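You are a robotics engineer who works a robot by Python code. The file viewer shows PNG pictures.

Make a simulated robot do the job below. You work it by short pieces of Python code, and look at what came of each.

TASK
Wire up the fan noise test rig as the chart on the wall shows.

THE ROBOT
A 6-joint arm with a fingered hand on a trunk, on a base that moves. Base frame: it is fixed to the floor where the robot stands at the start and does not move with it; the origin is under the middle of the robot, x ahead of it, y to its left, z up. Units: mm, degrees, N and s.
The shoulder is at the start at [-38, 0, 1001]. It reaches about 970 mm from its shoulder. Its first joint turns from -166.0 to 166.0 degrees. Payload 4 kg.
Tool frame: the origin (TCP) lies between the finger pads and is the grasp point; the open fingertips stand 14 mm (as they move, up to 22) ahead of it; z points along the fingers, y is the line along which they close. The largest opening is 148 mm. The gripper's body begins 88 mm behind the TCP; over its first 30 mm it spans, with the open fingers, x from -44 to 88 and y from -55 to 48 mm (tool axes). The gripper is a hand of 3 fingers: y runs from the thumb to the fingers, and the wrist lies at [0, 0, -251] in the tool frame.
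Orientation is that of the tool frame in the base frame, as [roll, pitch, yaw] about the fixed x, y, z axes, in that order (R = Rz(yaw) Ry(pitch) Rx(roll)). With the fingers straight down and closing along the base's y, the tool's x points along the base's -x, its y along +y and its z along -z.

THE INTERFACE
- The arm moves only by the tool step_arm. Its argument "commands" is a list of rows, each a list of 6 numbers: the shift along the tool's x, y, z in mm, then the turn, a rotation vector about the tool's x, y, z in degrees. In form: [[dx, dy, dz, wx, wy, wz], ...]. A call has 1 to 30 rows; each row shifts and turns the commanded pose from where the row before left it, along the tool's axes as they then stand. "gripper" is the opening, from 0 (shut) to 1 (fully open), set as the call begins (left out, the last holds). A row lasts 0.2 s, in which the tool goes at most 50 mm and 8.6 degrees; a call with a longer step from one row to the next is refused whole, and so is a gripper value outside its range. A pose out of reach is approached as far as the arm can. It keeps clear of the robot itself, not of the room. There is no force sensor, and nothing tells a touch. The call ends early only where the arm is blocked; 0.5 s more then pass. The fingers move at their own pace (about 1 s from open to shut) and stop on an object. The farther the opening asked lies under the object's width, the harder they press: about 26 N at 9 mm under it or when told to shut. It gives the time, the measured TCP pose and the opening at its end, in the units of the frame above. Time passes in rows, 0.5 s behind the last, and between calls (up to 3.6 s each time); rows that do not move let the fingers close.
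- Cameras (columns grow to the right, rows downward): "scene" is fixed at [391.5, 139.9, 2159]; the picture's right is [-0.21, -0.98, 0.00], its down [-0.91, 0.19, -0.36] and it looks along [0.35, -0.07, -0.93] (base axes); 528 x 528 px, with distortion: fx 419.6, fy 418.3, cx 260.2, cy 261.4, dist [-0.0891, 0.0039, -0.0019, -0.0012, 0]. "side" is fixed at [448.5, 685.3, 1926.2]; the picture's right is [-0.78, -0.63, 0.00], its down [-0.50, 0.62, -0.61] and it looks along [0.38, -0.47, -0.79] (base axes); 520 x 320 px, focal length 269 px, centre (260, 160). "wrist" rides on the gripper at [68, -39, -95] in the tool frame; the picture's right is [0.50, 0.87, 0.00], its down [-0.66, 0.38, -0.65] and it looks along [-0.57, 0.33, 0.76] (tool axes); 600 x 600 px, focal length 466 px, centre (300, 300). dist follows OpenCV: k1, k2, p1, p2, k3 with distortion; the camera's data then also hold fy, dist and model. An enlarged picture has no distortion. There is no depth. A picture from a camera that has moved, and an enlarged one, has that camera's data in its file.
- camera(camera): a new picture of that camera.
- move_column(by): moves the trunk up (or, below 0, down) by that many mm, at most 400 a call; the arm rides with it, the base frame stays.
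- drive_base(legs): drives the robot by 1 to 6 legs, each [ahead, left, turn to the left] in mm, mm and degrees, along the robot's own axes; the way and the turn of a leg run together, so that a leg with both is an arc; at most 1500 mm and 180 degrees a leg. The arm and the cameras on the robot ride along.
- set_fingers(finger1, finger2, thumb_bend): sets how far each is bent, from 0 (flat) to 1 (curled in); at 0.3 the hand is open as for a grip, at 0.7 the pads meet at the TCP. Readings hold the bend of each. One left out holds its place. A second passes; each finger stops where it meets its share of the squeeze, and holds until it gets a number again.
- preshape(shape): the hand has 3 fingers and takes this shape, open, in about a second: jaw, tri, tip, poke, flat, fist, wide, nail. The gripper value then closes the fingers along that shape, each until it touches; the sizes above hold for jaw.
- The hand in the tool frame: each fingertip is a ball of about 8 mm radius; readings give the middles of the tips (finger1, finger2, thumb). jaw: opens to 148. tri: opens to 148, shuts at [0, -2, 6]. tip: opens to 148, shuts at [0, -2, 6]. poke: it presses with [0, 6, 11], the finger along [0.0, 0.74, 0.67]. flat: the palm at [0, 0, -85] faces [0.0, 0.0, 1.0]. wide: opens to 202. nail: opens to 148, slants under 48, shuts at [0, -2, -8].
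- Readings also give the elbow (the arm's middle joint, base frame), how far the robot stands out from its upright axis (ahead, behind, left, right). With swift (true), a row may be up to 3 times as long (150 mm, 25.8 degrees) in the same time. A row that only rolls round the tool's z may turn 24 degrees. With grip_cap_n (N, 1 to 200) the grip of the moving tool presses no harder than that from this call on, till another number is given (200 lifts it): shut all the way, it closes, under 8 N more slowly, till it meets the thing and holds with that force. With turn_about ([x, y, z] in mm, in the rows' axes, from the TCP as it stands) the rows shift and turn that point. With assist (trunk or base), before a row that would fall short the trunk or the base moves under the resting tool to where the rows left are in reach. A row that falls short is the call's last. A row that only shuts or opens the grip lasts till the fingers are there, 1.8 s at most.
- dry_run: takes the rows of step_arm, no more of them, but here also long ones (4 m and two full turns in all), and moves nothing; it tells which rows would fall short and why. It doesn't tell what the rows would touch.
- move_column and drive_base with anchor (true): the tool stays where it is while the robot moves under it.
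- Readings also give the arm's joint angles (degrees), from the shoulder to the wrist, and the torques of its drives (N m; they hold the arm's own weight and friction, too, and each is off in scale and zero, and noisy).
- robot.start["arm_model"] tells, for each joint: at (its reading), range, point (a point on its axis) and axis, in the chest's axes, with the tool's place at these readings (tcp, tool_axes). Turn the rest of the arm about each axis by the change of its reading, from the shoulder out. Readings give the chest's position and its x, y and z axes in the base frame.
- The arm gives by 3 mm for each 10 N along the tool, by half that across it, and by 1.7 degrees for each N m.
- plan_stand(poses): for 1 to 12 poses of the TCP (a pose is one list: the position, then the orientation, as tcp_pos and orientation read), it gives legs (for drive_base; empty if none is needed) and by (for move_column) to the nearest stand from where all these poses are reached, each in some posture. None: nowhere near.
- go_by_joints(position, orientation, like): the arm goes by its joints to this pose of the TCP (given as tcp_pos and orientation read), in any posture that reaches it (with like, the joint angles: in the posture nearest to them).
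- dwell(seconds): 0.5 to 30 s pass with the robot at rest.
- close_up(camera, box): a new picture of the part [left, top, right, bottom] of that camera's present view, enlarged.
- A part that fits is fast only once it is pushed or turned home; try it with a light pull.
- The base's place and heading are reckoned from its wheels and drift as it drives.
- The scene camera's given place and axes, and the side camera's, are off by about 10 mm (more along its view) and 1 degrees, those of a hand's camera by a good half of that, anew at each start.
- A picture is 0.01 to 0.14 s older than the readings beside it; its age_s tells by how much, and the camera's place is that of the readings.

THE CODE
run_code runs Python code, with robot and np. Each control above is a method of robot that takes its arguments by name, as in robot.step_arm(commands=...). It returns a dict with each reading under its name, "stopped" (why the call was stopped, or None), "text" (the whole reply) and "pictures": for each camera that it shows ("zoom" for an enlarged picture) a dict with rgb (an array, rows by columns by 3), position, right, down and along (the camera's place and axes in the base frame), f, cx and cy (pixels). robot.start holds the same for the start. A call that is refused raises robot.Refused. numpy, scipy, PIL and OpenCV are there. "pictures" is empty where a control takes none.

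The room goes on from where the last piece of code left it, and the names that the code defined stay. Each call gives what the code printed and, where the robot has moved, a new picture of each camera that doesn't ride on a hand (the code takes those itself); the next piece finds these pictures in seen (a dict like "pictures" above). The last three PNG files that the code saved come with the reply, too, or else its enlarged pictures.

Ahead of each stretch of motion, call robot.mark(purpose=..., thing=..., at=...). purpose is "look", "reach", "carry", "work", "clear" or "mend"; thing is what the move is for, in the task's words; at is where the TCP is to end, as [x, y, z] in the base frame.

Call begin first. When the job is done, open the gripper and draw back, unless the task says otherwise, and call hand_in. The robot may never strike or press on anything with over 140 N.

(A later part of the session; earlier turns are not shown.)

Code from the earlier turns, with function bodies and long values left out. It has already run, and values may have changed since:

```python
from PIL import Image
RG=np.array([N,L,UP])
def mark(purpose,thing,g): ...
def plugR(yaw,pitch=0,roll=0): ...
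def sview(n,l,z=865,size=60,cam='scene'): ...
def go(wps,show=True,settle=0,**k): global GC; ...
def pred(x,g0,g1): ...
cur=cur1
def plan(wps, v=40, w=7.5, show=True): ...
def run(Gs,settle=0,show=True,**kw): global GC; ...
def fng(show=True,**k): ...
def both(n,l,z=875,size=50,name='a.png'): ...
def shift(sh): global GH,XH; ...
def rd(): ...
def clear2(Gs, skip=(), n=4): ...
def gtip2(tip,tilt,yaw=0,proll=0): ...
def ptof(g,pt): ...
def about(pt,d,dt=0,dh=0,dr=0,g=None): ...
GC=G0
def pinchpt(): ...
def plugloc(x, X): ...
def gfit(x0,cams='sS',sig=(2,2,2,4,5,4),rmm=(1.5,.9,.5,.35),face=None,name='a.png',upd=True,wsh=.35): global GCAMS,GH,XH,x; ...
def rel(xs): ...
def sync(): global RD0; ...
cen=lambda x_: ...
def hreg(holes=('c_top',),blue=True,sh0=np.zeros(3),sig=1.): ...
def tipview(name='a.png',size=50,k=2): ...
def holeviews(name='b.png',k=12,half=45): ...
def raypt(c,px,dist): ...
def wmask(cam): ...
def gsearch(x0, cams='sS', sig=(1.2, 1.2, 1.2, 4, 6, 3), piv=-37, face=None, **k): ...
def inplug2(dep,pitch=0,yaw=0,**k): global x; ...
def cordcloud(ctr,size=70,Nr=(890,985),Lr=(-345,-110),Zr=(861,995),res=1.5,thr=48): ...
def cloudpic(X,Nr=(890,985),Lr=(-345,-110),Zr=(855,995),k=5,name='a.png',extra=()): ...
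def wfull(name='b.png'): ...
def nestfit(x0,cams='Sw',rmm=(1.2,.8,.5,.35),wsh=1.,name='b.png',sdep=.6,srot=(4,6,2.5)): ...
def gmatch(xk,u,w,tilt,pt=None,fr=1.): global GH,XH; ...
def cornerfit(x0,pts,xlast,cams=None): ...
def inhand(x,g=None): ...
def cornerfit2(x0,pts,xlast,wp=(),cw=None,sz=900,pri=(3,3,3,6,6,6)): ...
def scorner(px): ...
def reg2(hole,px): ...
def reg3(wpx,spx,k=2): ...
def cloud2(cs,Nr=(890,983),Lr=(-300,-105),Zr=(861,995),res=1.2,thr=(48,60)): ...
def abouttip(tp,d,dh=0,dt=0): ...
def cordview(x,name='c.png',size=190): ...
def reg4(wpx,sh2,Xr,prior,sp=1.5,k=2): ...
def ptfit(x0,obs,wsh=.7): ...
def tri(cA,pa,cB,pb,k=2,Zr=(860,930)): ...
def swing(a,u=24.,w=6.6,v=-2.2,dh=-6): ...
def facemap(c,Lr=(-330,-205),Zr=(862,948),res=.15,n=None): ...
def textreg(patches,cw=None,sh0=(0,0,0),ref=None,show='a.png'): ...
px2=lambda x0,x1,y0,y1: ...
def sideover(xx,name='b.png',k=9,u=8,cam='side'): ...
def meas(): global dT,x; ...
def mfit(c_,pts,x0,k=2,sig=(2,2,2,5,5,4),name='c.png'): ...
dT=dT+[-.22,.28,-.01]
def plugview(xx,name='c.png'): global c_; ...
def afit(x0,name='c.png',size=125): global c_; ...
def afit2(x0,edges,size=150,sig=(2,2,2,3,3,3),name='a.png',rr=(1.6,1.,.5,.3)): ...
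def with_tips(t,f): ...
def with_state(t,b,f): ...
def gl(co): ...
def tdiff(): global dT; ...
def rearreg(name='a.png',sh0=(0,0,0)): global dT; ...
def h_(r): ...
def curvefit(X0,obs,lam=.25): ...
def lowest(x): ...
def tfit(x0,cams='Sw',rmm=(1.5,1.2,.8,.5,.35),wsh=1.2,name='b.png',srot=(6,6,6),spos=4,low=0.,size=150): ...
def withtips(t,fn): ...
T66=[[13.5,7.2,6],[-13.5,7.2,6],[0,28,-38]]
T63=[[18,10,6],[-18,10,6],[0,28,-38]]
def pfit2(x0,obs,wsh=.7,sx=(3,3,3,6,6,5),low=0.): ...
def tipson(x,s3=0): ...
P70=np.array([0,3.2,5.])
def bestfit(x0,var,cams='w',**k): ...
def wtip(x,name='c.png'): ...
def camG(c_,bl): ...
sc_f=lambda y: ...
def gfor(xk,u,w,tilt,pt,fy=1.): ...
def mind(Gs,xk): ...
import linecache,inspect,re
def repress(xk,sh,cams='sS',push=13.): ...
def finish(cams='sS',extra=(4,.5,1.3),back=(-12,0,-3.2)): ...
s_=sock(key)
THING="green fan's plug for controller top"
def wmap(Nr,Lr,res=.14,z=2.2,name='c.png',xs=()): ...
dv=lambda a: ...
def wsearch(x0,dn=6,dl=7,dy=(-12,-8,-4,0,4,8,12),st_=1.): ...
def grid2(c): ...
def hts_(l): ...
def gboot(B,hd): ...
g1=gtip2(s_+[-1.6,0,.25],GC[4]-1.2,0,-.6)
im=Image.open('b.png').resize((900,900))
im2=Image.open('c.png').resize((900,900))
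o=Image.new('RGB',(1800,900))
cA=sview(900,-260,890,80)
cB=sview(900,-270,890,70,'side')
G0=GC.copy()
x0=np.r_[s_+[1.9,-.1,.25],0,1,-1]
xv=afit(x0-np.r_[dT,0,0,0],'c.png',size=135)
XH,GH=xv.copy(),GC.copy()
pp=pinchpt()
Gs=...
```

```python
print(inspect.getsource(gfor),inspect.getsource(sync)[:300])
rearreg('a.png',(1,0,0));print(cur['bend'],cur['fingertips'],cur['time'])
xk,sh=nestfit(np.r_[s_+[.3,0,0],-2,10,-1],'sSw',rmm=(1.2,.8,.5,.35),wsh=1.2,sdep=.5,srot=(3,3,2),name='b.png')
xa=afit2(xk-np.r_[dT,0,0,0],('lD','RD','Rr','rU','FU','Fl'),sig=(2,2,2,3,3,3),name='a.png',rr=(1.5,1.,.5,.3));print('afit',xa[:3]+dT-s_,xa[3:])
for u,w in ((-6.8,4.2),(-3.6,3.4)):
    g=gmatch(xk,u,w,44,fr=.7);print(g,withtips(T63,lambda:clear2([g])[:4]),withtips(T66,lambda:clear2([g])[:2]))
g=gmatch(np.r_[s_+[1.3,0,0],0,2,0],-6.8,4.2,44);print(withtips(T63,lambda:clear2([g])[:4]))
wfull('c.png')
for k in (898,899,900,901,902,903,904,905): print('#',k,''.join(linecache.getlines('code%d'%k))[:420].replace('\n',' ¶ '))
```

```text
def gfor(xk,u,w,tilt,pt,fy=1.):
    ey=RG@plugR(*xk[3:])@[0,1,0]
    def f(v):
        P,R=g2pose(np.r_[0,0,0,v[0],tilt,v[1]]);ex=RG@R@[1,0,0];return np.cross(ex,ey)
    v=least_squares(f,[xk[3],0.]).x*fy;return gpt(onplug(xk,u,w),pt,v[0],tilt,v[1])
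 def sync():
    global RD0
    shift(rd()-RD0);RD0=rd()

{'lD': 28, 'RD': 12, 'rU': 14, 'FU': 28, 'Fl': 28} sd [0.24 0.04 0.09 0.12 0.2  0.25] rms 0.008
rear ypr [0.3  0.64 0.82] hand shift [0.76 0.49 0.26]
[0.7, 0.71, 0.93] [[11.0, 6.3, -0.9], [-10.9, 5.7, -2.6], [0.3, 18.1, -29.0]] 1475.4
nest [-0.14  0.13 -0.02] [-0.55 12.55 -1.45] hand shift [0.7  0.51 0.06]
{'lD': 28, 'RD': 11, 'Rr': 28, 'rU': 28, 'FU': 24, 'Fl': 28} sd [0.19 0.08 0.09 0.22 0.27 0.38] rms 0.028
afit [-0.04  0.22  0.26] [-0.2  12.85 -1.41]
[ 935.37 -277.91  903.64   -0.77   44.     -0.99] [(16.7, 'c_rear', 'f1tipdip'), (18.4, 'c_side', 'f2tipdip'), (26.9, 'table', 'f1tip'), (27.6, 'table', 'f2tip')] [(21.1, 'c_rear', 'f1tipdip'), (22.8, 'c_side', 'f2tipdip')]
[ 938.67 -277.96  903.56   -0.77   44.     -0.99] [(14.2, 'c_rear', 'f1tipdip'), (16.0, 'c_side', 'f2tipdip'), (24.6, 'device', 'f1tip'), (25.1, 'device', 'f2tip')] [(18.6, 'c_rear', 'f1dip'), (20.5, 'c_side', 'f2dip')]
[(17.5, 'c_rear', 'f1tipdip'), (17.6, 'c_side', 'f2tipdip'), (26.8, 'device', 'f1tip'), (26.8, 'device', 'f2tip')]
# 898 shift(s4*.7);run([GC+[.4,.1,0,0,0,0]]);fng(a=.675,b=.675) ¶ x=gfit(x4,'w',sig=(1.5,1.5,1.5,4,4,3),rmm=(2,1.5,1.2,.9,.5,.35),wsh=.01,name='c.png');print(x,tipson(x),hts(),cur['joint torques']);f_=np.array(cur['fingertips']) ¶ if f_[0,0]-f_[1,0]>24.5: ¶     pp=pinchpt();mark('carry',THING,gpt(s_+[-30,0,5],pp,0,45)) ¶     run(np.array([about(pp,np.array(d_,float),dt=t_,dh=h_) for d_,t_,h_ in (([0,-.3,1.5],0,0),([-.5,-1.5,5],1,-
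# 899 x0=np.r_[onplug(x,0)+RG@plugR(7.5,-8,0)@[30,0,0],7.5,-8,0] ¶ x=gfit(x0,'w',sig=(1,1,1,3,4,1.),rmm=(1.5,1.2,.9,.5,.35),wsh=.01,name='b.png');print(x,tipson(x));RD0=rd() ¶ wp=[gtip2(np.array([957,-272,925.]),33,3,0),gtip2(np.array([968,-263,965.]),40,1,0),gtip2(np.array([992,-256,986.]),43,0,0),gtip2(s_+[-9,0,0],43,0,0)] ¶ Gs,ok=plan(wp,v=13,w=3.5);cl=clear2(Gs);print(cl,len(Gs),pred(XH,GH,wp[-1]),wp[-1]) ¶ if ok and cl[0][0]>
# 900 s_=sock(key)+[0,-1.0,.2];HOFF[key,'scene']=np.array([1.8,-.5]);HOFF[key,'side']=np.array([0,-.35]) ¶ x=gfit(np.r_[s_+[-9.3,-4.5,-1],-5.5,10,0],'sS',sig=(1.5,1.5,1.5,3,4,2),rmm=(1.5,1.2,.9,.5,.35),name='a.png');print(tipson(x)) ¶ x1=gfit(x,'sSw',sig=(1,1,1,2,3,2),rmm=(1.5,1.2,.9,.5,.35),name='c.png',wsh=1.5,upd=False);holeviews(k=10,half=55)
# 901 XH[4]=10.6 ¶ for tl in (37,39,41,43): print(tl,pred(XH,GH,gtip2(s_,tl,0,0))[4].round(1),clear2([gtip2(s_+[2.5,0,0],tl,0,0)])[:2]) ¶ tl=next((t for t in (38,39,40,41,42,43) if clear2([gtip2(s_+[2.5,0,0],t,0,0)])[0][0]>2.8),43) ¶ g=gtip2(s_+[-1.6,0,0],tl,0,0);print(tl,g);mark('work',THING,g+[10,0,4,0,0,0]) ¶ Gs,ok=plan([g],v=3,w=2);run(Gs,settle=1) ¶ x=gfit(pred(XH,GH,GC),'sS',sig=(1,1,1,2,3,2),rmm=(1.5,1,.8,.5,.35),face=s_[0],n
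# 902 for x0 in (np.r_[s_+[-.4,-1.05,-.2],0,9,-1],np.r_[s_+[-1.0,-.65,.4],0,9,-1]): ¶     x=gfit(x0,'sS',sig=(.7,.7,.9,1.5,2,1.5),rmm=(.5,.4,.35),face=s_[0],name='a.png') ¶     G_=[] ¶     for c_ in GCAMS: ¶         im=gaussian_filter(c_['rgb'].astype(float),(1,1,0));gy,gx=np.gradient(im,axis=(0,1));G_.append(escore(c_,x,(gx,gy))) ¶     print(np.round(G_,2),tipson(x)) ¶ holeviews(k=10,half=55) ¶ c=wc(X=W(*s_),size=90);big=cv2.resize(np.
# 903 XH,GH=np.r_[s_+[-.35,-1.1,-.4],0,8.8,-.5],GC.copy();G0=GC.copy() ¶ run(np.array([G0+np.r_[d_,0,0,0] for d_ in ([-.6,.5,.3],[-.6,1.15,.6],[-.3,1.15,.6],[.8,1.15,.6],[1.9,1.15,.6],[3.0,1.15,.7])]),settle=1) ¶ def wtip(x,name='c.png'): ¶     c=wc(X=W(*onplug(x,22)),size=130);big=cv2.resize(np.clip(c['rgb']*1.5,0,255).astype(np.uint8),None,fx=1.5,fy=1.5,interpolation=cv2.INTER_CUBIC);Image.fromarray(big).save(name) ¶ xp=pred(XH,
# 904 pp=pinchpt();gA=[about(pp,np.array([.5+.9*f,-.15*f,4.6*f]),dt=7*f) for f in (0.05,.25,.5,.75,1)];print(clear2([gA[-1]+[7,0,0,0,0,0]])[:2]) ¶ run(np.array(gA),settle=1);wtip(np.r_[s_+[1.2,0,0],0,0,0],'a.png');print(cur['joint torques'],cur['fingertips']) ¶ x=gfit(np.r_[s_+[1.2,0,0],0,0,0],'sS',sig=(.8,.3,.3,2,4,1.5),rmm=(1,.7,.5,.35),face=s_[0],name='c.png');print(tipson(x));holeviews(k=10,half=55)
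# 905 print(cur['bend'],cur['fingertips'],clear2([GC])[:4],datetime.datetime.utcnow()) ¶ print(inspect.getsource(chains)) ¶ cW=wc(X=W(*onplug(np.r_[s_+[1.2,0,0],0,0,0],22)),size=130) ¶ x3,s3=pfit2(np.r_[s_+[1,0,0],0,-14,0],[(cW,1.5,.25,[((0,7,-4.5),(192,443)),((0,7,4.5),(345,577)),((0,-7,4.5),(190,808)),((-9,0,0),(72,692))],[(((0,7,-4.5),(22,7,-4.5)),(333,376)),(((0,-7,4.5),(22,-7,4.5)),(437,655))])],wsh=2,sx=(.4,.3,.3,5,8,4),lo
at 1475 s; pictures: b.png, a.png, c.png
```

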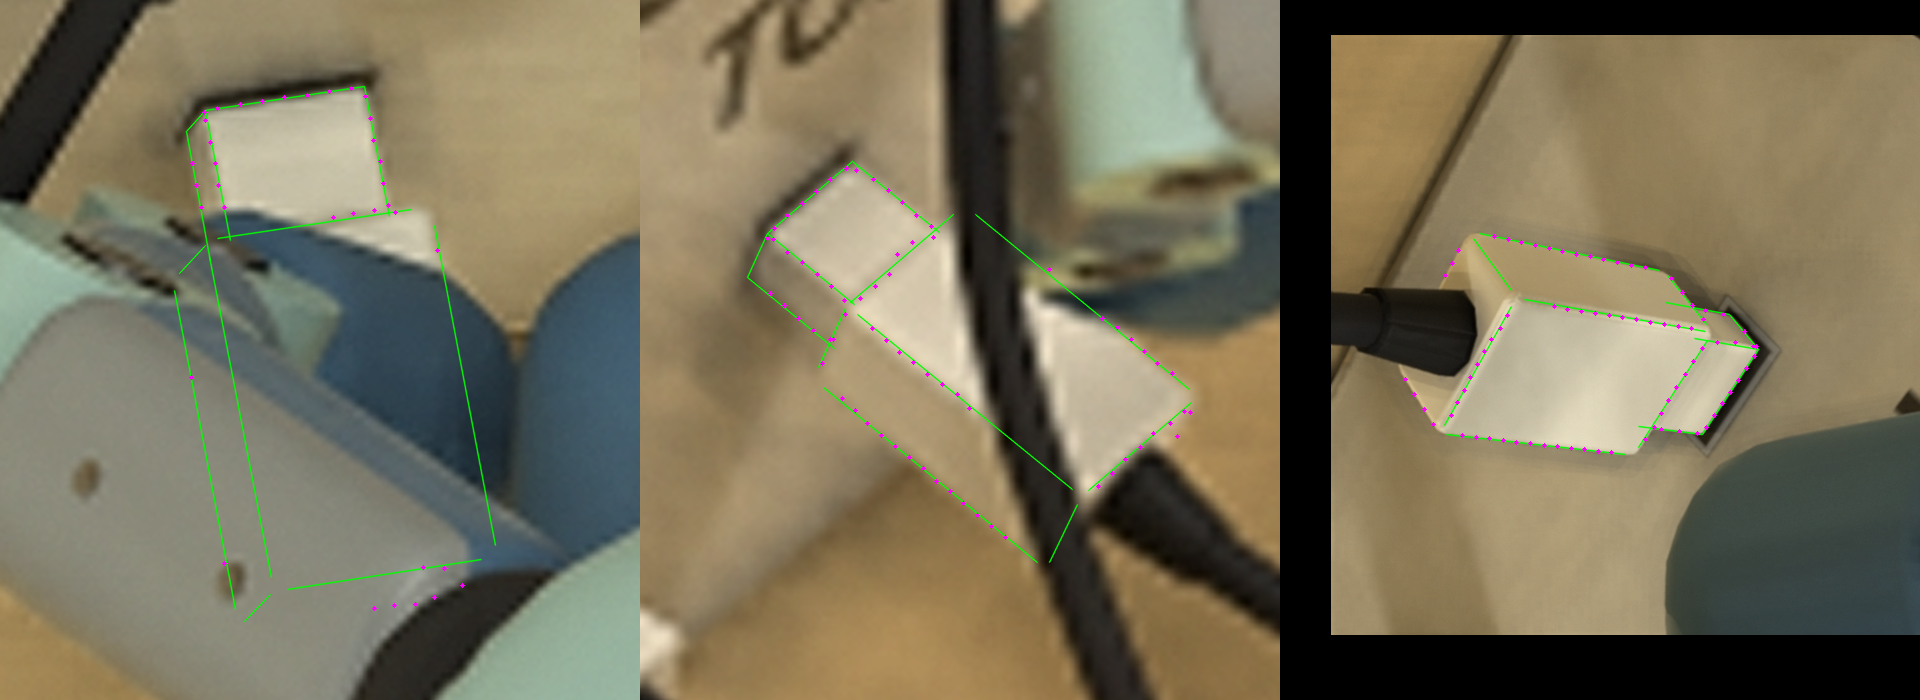

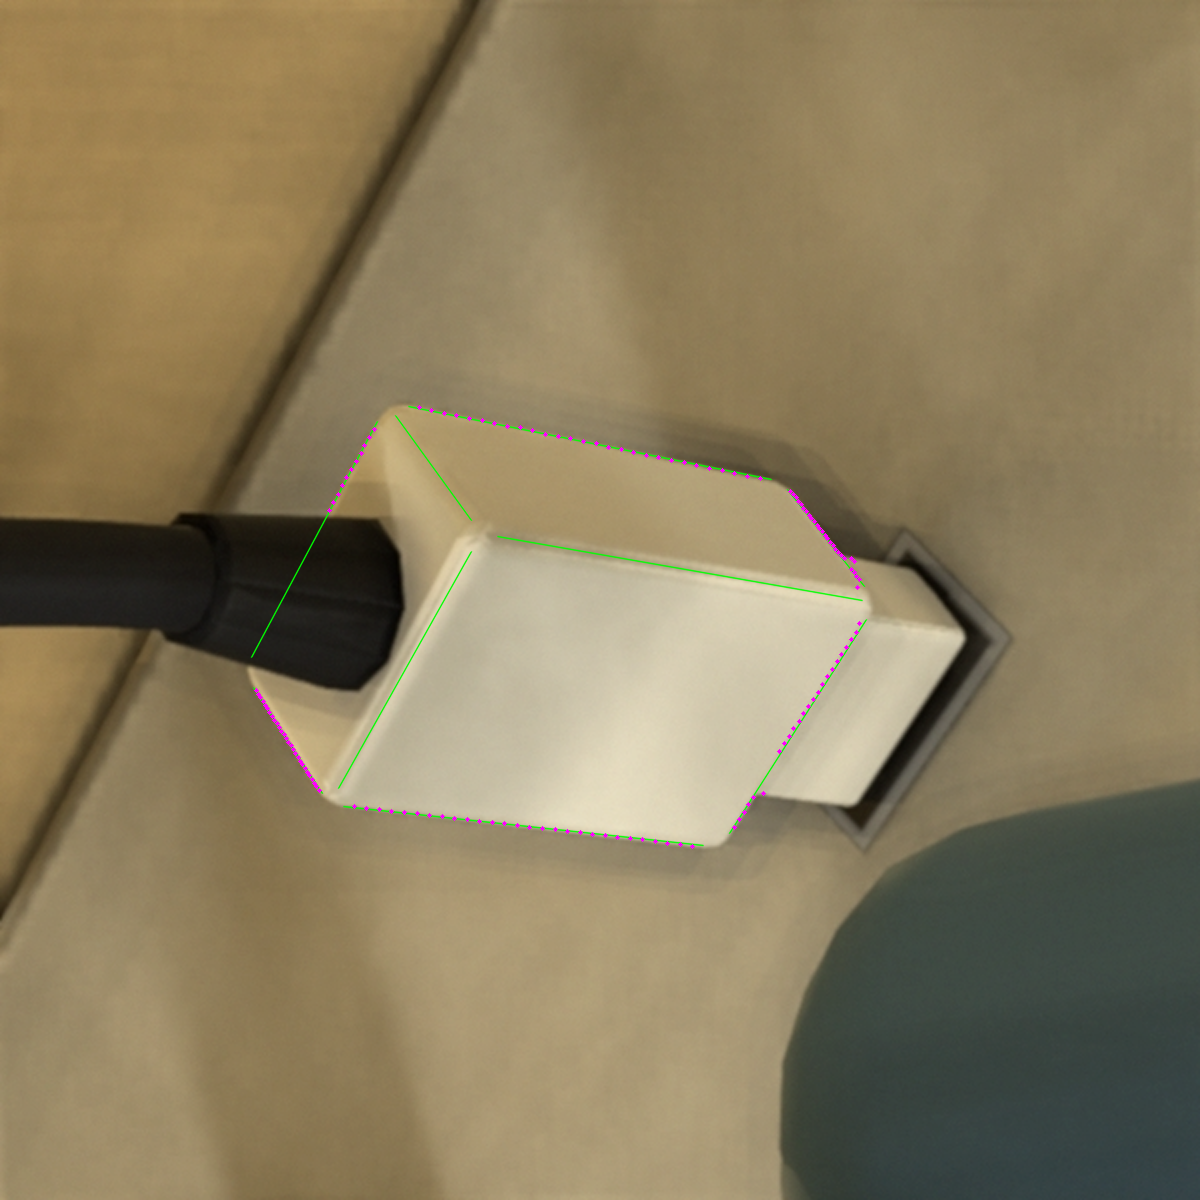

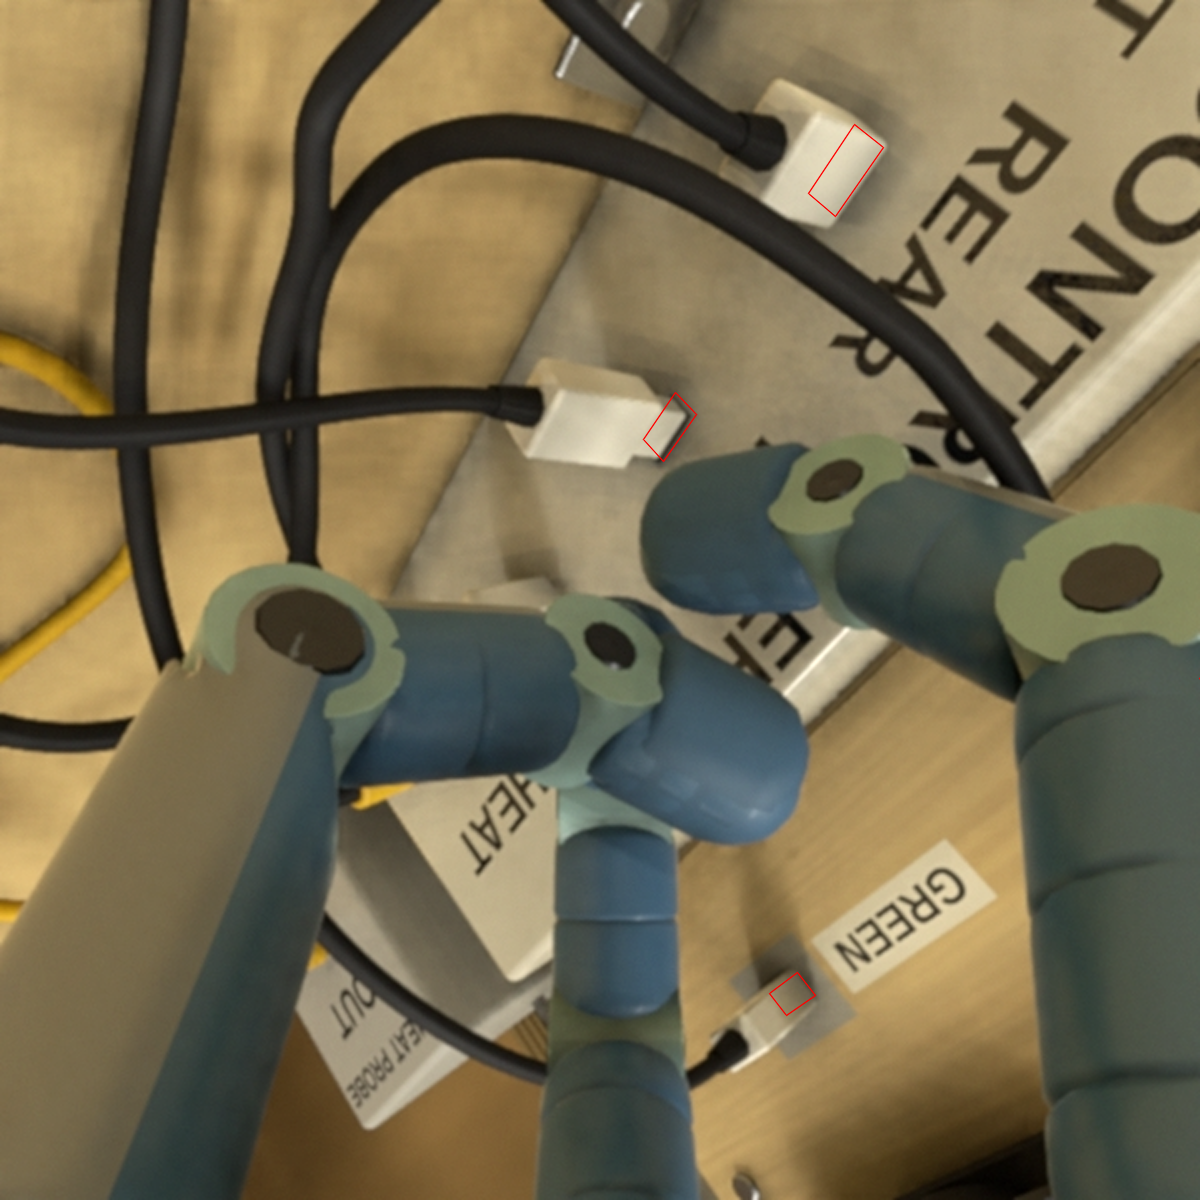

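```python
xk=np.r_[s_+[-.08,.17,.1],-.4,12.7,-1.4];shift(np.array([.75,.5,.15]));RD0=rd()
gF=gfor(xk,-12,0.,43,P70);print(gF,withtips(T63,lambda:clear2([gF])[:3]));mark('reach',THING,gF+[2,0,0,0,0,0])
go([gF+[0,0,24,0,0,0],gF+[0,0,12,0,0,0]],cmd=True,v=5,settle=1);print(cur['bend'],cur['fingertips'])
rearreg('a.png');x,sh=nestfit(xk,'sSw',rmm=(1.4,1,.7,.5,.35),name='b.png',wsh=1.,sdep=.5,srot=(3,3,2))
if x[0]-s_[0]>-.7 and abs(x[4]-xk[4])<5 and np.abs(sh-dT).max()<.9 and cur['bend'][0]<.645:
    xk=x.copy();shift((sh+dT)/2);RD0=rd();gF=gfor(xk,-12,0.,43,P70)
    go([gF],cmd=True,v=4,settle=1)
    rearreg('a.png');x,sh=nestfit(xk,'sSw',rmm=(1.4,1,.7,.5,.35),name='b.png',wsh=1.,sdep=.5,srot=(3,3,2));print(plugloc(x,ptof(GC,P70)+sh)+[30,0,0],plugloc(x,ptof(GC,P70)+dT)+[30,0,0],tipson(x,sh))
wfull('c.png');both(*(s_+[-35,10,-5]),50,'a.png')
```

```text
[ 937.52 -277.98  902.81   -0.71   43.     -1.37] [(15.0, 'c_rear', 'f1tipdip'), (16.7, 'c_side', 'f2tipdip'), (25.7, 'table', 'f1tip')]
t 1477.1 g [ 935.07 -279.53  916.66   -0.73   43.1    -1.4 ] err [-2.45 -1.55  1.85 -0.03  0.1  -0.03] q [ 27.5  14.1  95.6  53.5  26.9 -66.8] tips [[17.9, 9.1, 6.1], [-19.2, 10.6, 5.8]]
[0.63, 0.63, 1.0] [[17.9, 9.1, 6.1], [-19.2, 10.6, 5.8], [0.3, 29.3, -39.0]]
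{'lD': 28, 'RD': 15, 'Rr': 23, 'rU': 28, 'FU': 28, 'Fl': 28} sd [0.21 0.03 0.06 0.11 0.14 0.22] rms 0.01
rear ypr [0.1  0.08 0.71] hand shift [-0.18 -0.37  0.94]
nest [-0.26  0.15  0.05] [-0.57 12.93 -1.37] hand shift [-0.6  -0.24  0.8 ]
t 1478.6 g [ 934.97 -279.57  901.66   -0.63   43.1    -1.2 ] err [-2.41 -1.7  -0.93  0.24  0.1   0.13] q [ 27.2  15.   96.6  56.4  25.7 -69.8] tips [[17.9, 9.1, 6.1], [-19.2, 10.6, 5.8]]
{'lD': 28, 'RD': 15, 'rU': 14, 'FU': 28, 'Fl': 28} sd [0.29 0.05 0.05 0.12 0.14 0.23] rms 0.008
rear ypr [-0.05  0.02  0.77] hand shift [ 0.41  0.4  -0.21]
nest [-0.26  0.17  0.05] [-0.59 13.08 -1.42] hand shift [ 0.    0.6  -0.26]
[-12.07   0.57  -0.13] [-11.65   0.38  -0.18] [[-6.4, 18.5, 1.9], [-5.2, -18.6, 2.8]]
at 1479 s; pictures: scene, side, b.png, c.png, a.png
```

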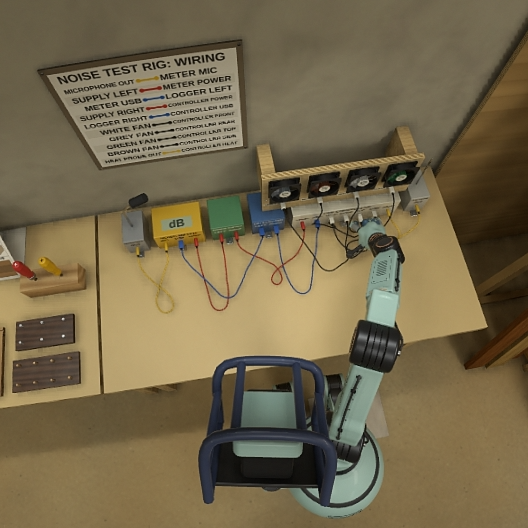

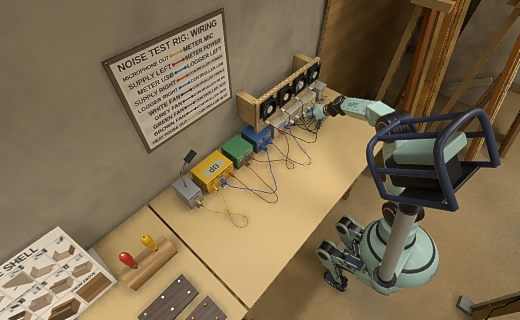

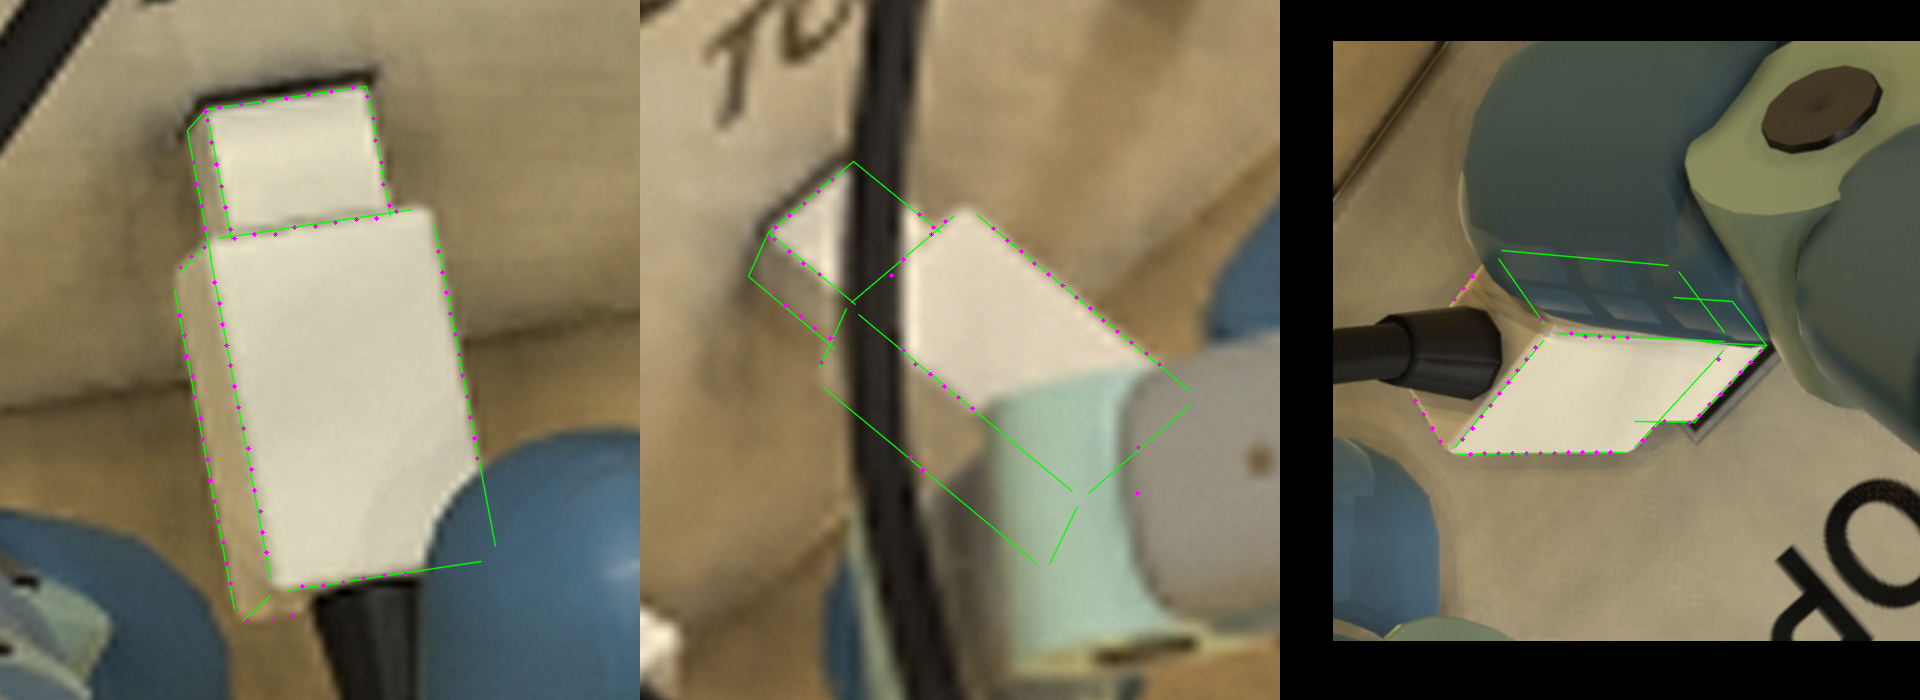

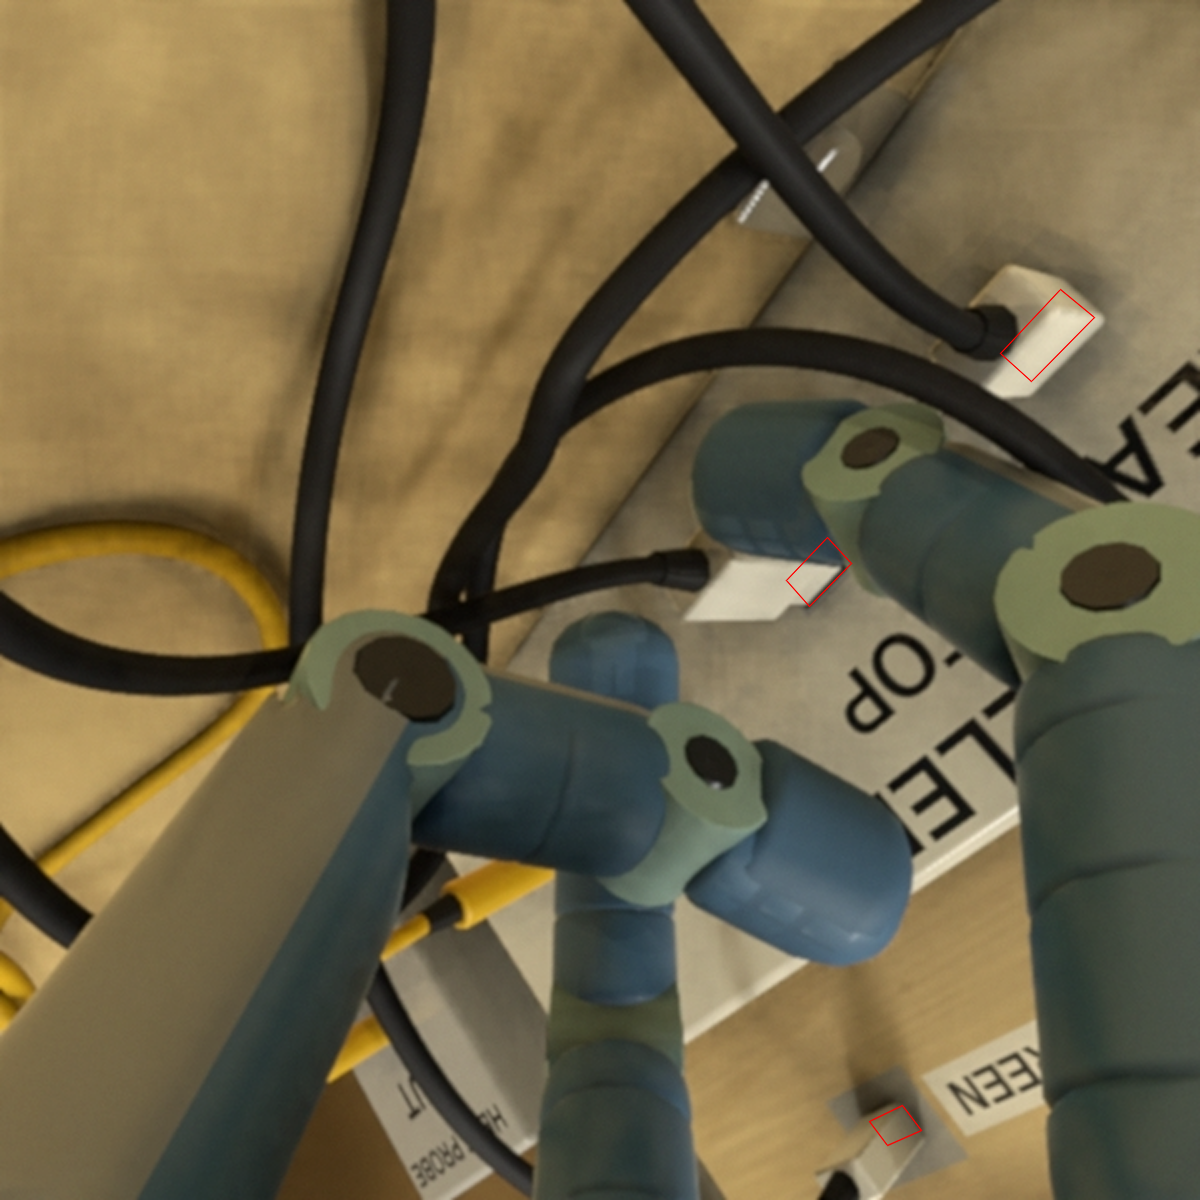

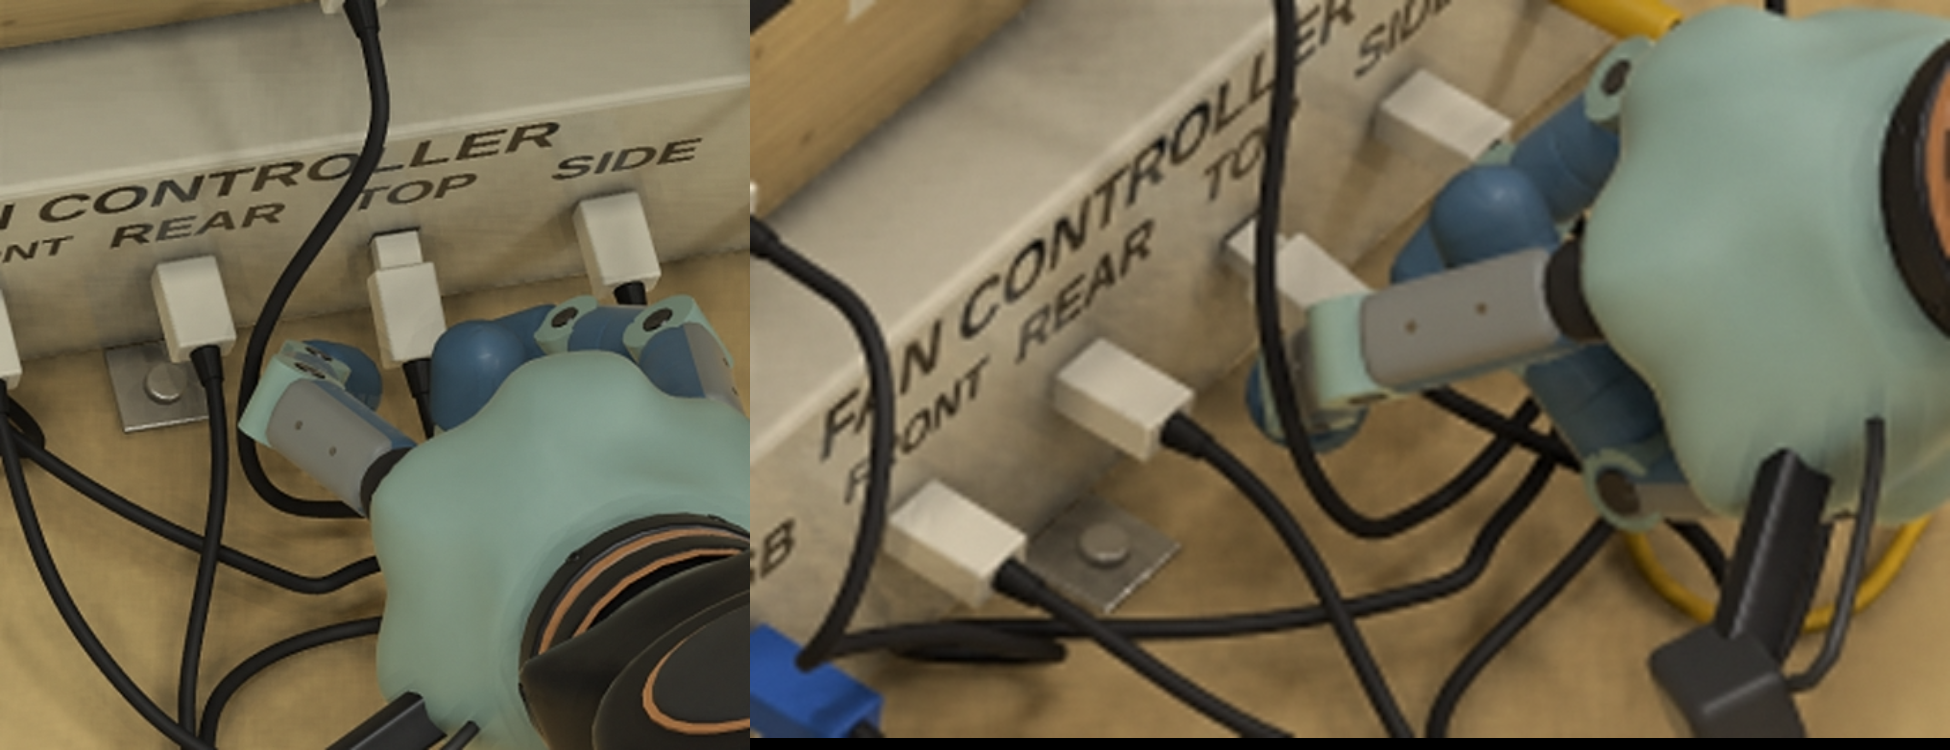

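```python
xk=x.copy();shift((sh+dT)/2);RD0=rd();Rb=RG@plugR(*xk[3:])
fng(a=.68,b=.68)
x,sh=nestfit(xk,'sS',rmm=(1.4,1,.7,.5,.35),name='b.png',sdep=.6,srot=(3,3,2));tp=np.mean(tipson(x),0);print(tipson(x))
if abs(x[4]-xk[4])<5 and x[0]-s_[0]>-1:
    d=Rb@[2.1,np.clip(-tp[1],-.7,.7)*.7,.25];G0=GC.copy();run(np.array([G0+np.r_[d/2,0,0,0],G0+np.r_[d,0,0,0]]))
    fng(a=.725,b=.725)
    x=gsearch(xk+[-.4,0,-.7,0,-1,0],'sS',sig=(1.5,1.5,2.5,4,6,3),face=s_[0],name='b.png');print(tipson(x),cur['joint torques']);cordview(x,'c.png');holeviews('a.png',k=10,half=55)
```

```text
t 1479.5 bend [0.68, 0.68, 1.0] [[11.2, 6.1, 5.7], [-10.2, 5.7, 6.0], [-0.1, 27.8, -38.6]] w 36.1
nest [-0.28  0.16  0.04] [-0.69 13.35 -1.72] hand shift [-0. -0. -0.]
[[-9.0, 11.6, 0.9], [-9.1, -9.8, 0.3]]
t 1480.4 g [ 937.44 -279.24  903.16   -0.63   43.2    -1.2 ] err [-2.13 -1.37  0.08  0.24  0.2   0.13] q [ 27.1  15.2  96.   55.8  25.8 -69.1] tips [[11.2, 6.1, 5.7], [-10.2, 5.7, 6.0]]
t 1481.3 bend [0.7, 0.69, 1.0] [[7.8, 4.5, 6.4], [-9.3, 4.4, 5.6], [0.4, 27.9, -42.9]] w 39.3
plug rel [-3.04  2.83  4.01] ypr [-1.58 13.94 -1.44] sd [0.09 0.19 0.21 0.48 0.64 0.69] n [37, 63] wrist off 
[[-6.3, 4.7, -4.5], [-6.4, -12.4, -3.9]] [3.28, -18.65, 0.47, -7.4, 0.39, -0.32, 0.06]
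at 1481 s; pictures: scene, side, b.png, c.png, a.png
```

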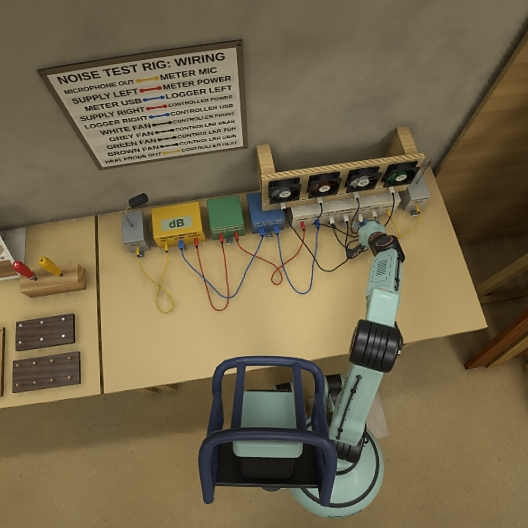

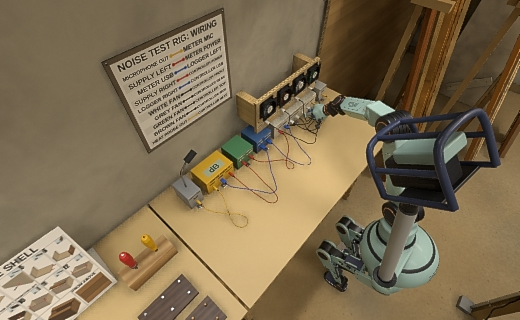

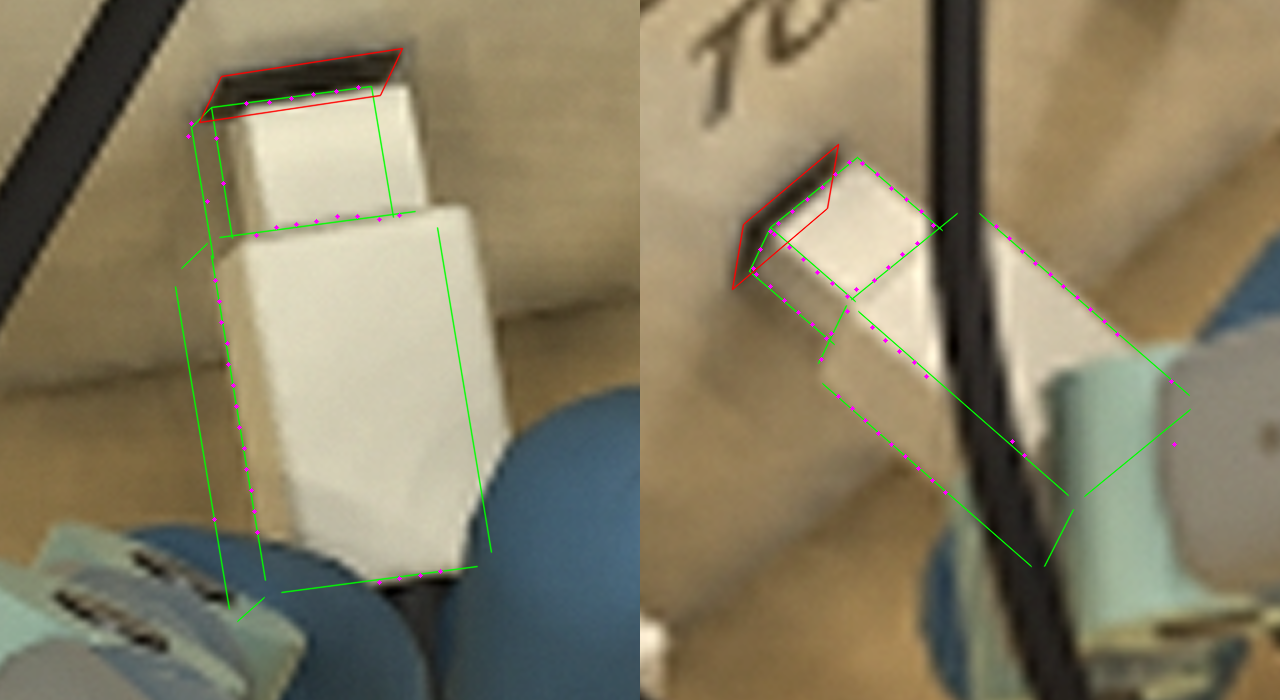

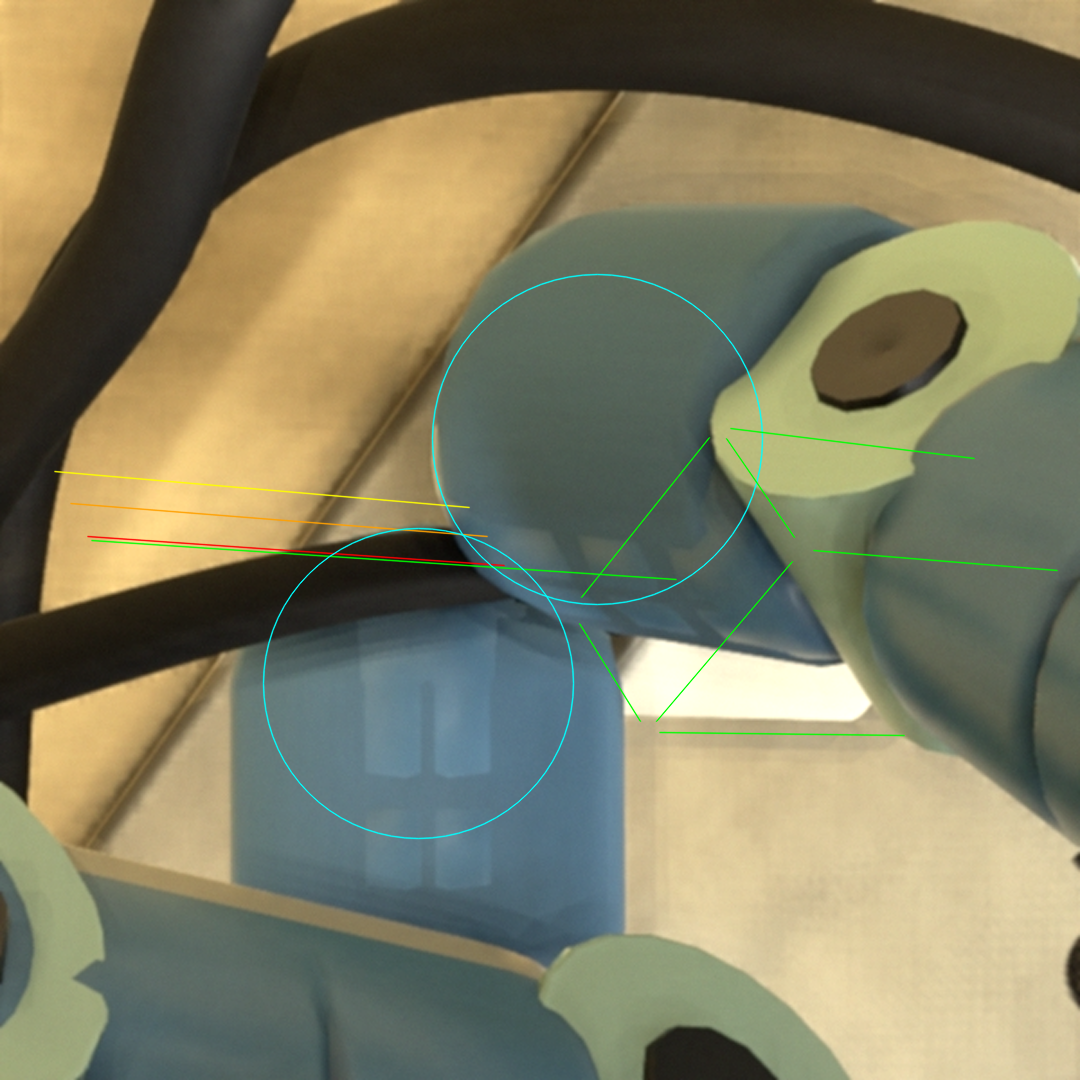

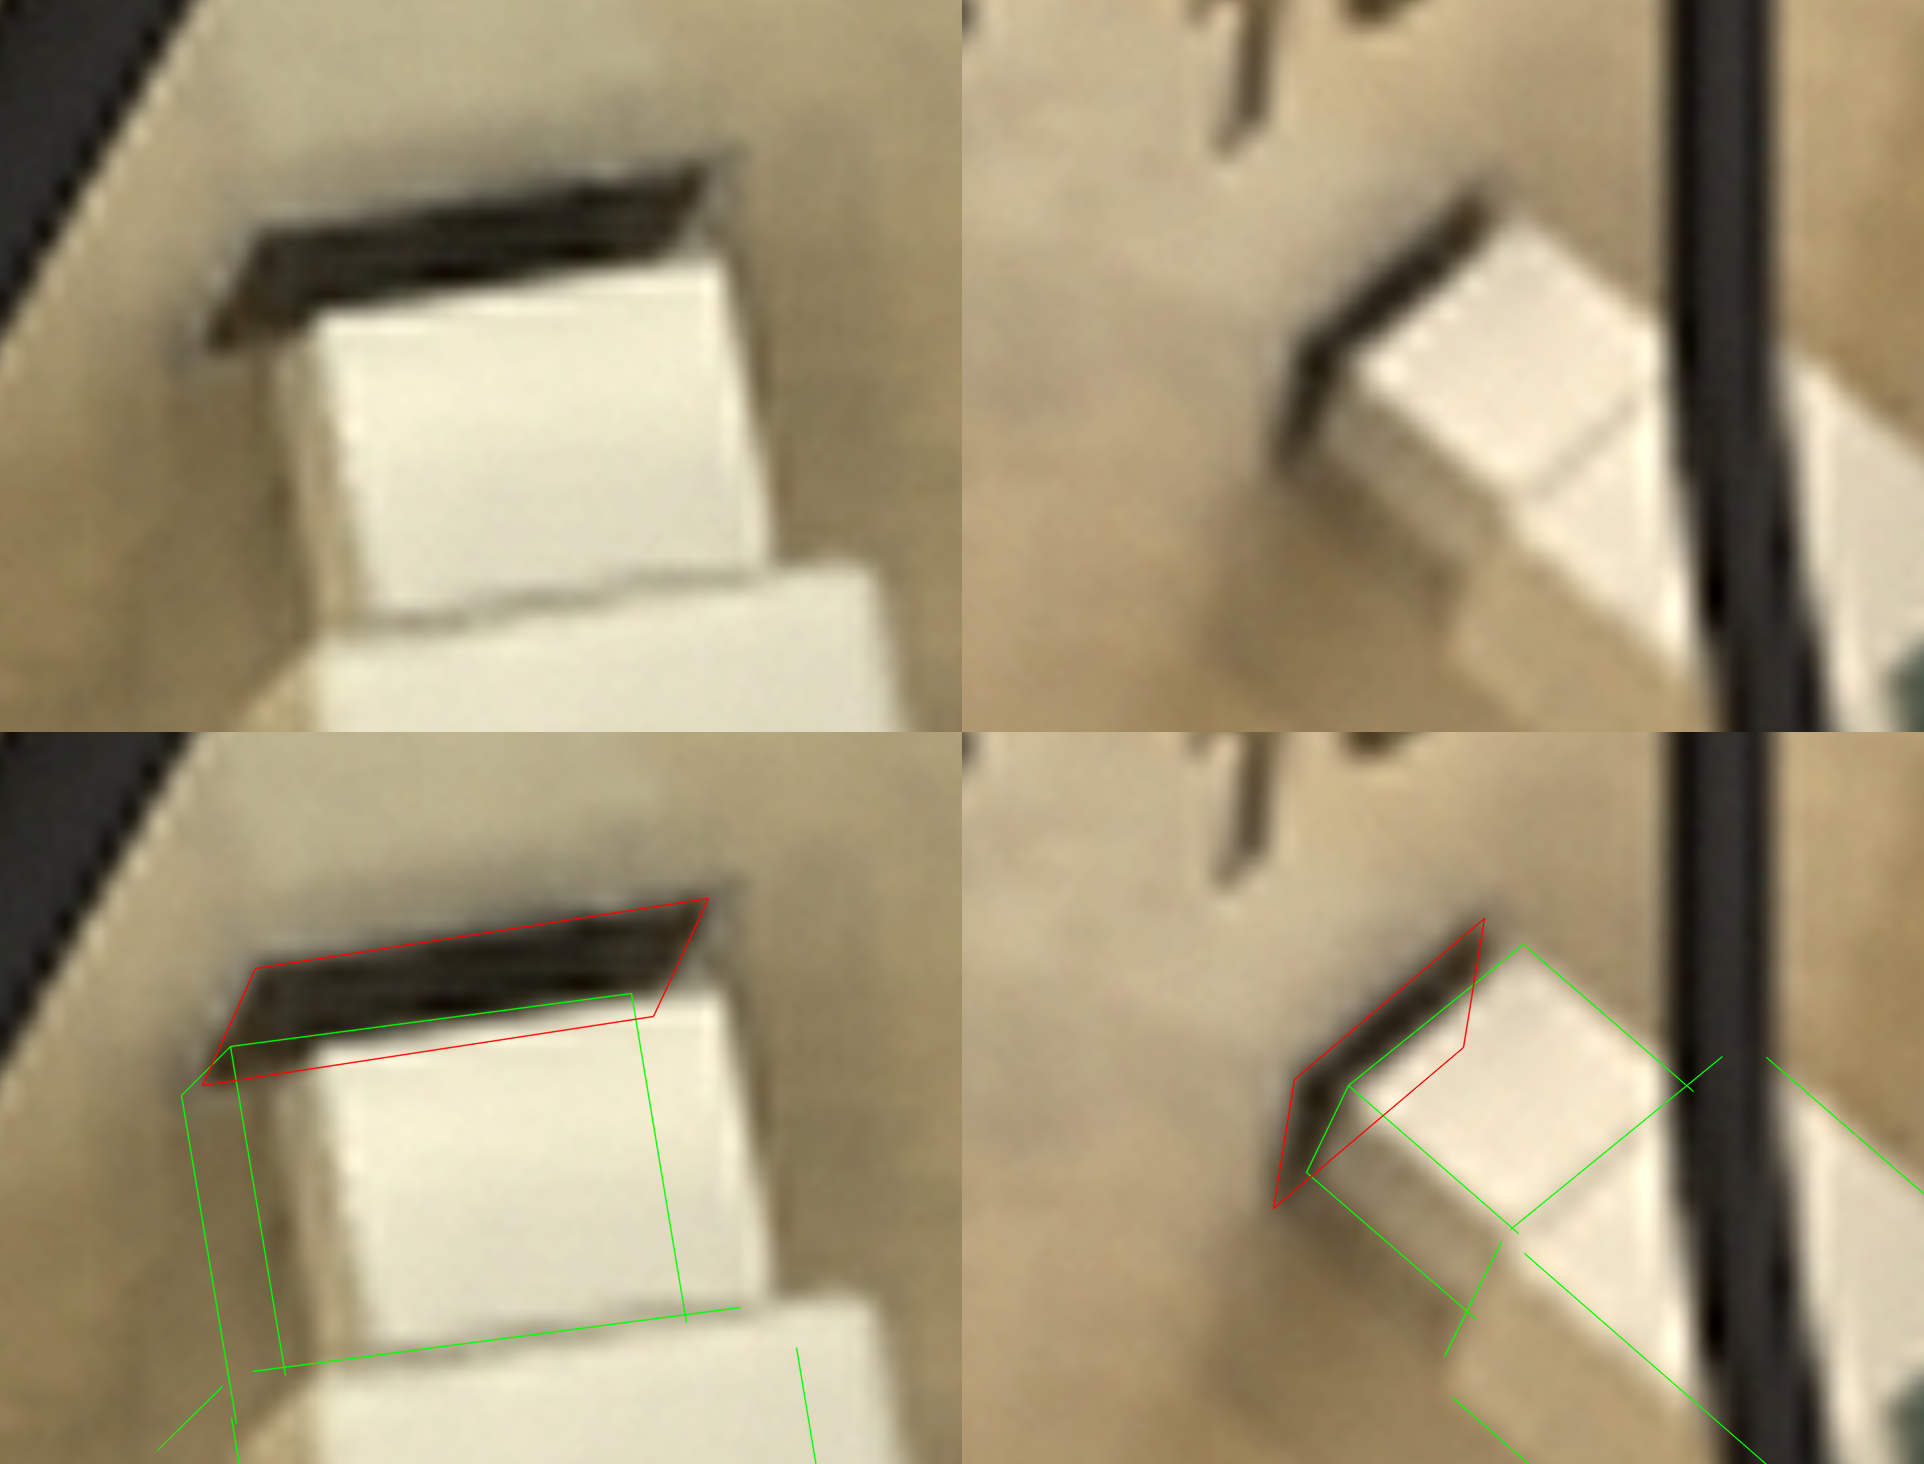

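```python
x=gfit(np.r_[s_+[-1.5,-.6,.4],-1,13,-1.4],'sS',sig=(1.,1.,1.,2,3,2),rmm=(1.,.8,.5,.35),face=s_[0],name='c.png');print(tipson(x))
if np.abs(np.mean(tipson(x),0)[1:]).max()<1.8:
    tl=GC[4]-(x[4]-5.5);g=gtip2(s_+[-1.7,0,.25],tl,0,0);print(g,clear2([g,g+[4,0,0,0,0,0]])[:3]);mark('work',THING,g+[12,0,4,0,0,0])
    Gs,ok=plan([g],v=3,w=2);run(Gs,settle=1)
    x=gfit(pred(XH,GH,GC),'sS',sig=(1.,1.,1.,2,3,2),rmm=(1.2,1.,.8,.5,.35),face=s_[0],name='a.png');print(tipson(x),cur['joint torques']);holeviews(k=10,half=55)
```

```text
plug rel [-1.64 -0.34  0.91] ypr [ 0.26 17.36 -3.31] sd [0.05 0.07 0.14 0.29 0.57 0.5 ] n [71, 61] wrist off 
[[-6.7, 8.7, 1.4], [-7.3, -8.4, 1.6]]
[ 940.97 -278.23  911.25   -0.52   31.14    1.76] [(20.7, 'c_side', 'f2dip'), (21.3, 'c_rear', 'f1dip'), (25.1, 'device', 'f1tip')]
8 rows 1 0 every row is in reach []
t 1483.3 g [ 939.24 -279.28  911.33   -0.73   31.4     1.9 ] err [-1.73 -1.04  0.08 -0.21  0.26  0.14] q [ 26.6  18.7  83.1  30.4  41.4 -42.1] tips [[8.0, 4.6, 5.6], [-7.9, 4.5, 6.2]]
plug rel [-0.75 -0.16  0.57] ypr [-0.75  5.83 -0.03] sd [0.06 0.07 0.13 0.27 0.46 0.54] n [59, 55] wrist off 
[[-8.0, 8.6, 2.2], [-7.9, -7.3, 1.1]] [3.43, -19.39, 0.3, -7.91, 0.4, -0.46, 0.09]
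at 1483 s; pictures: scene, side, c.png, a.png, b.png
```

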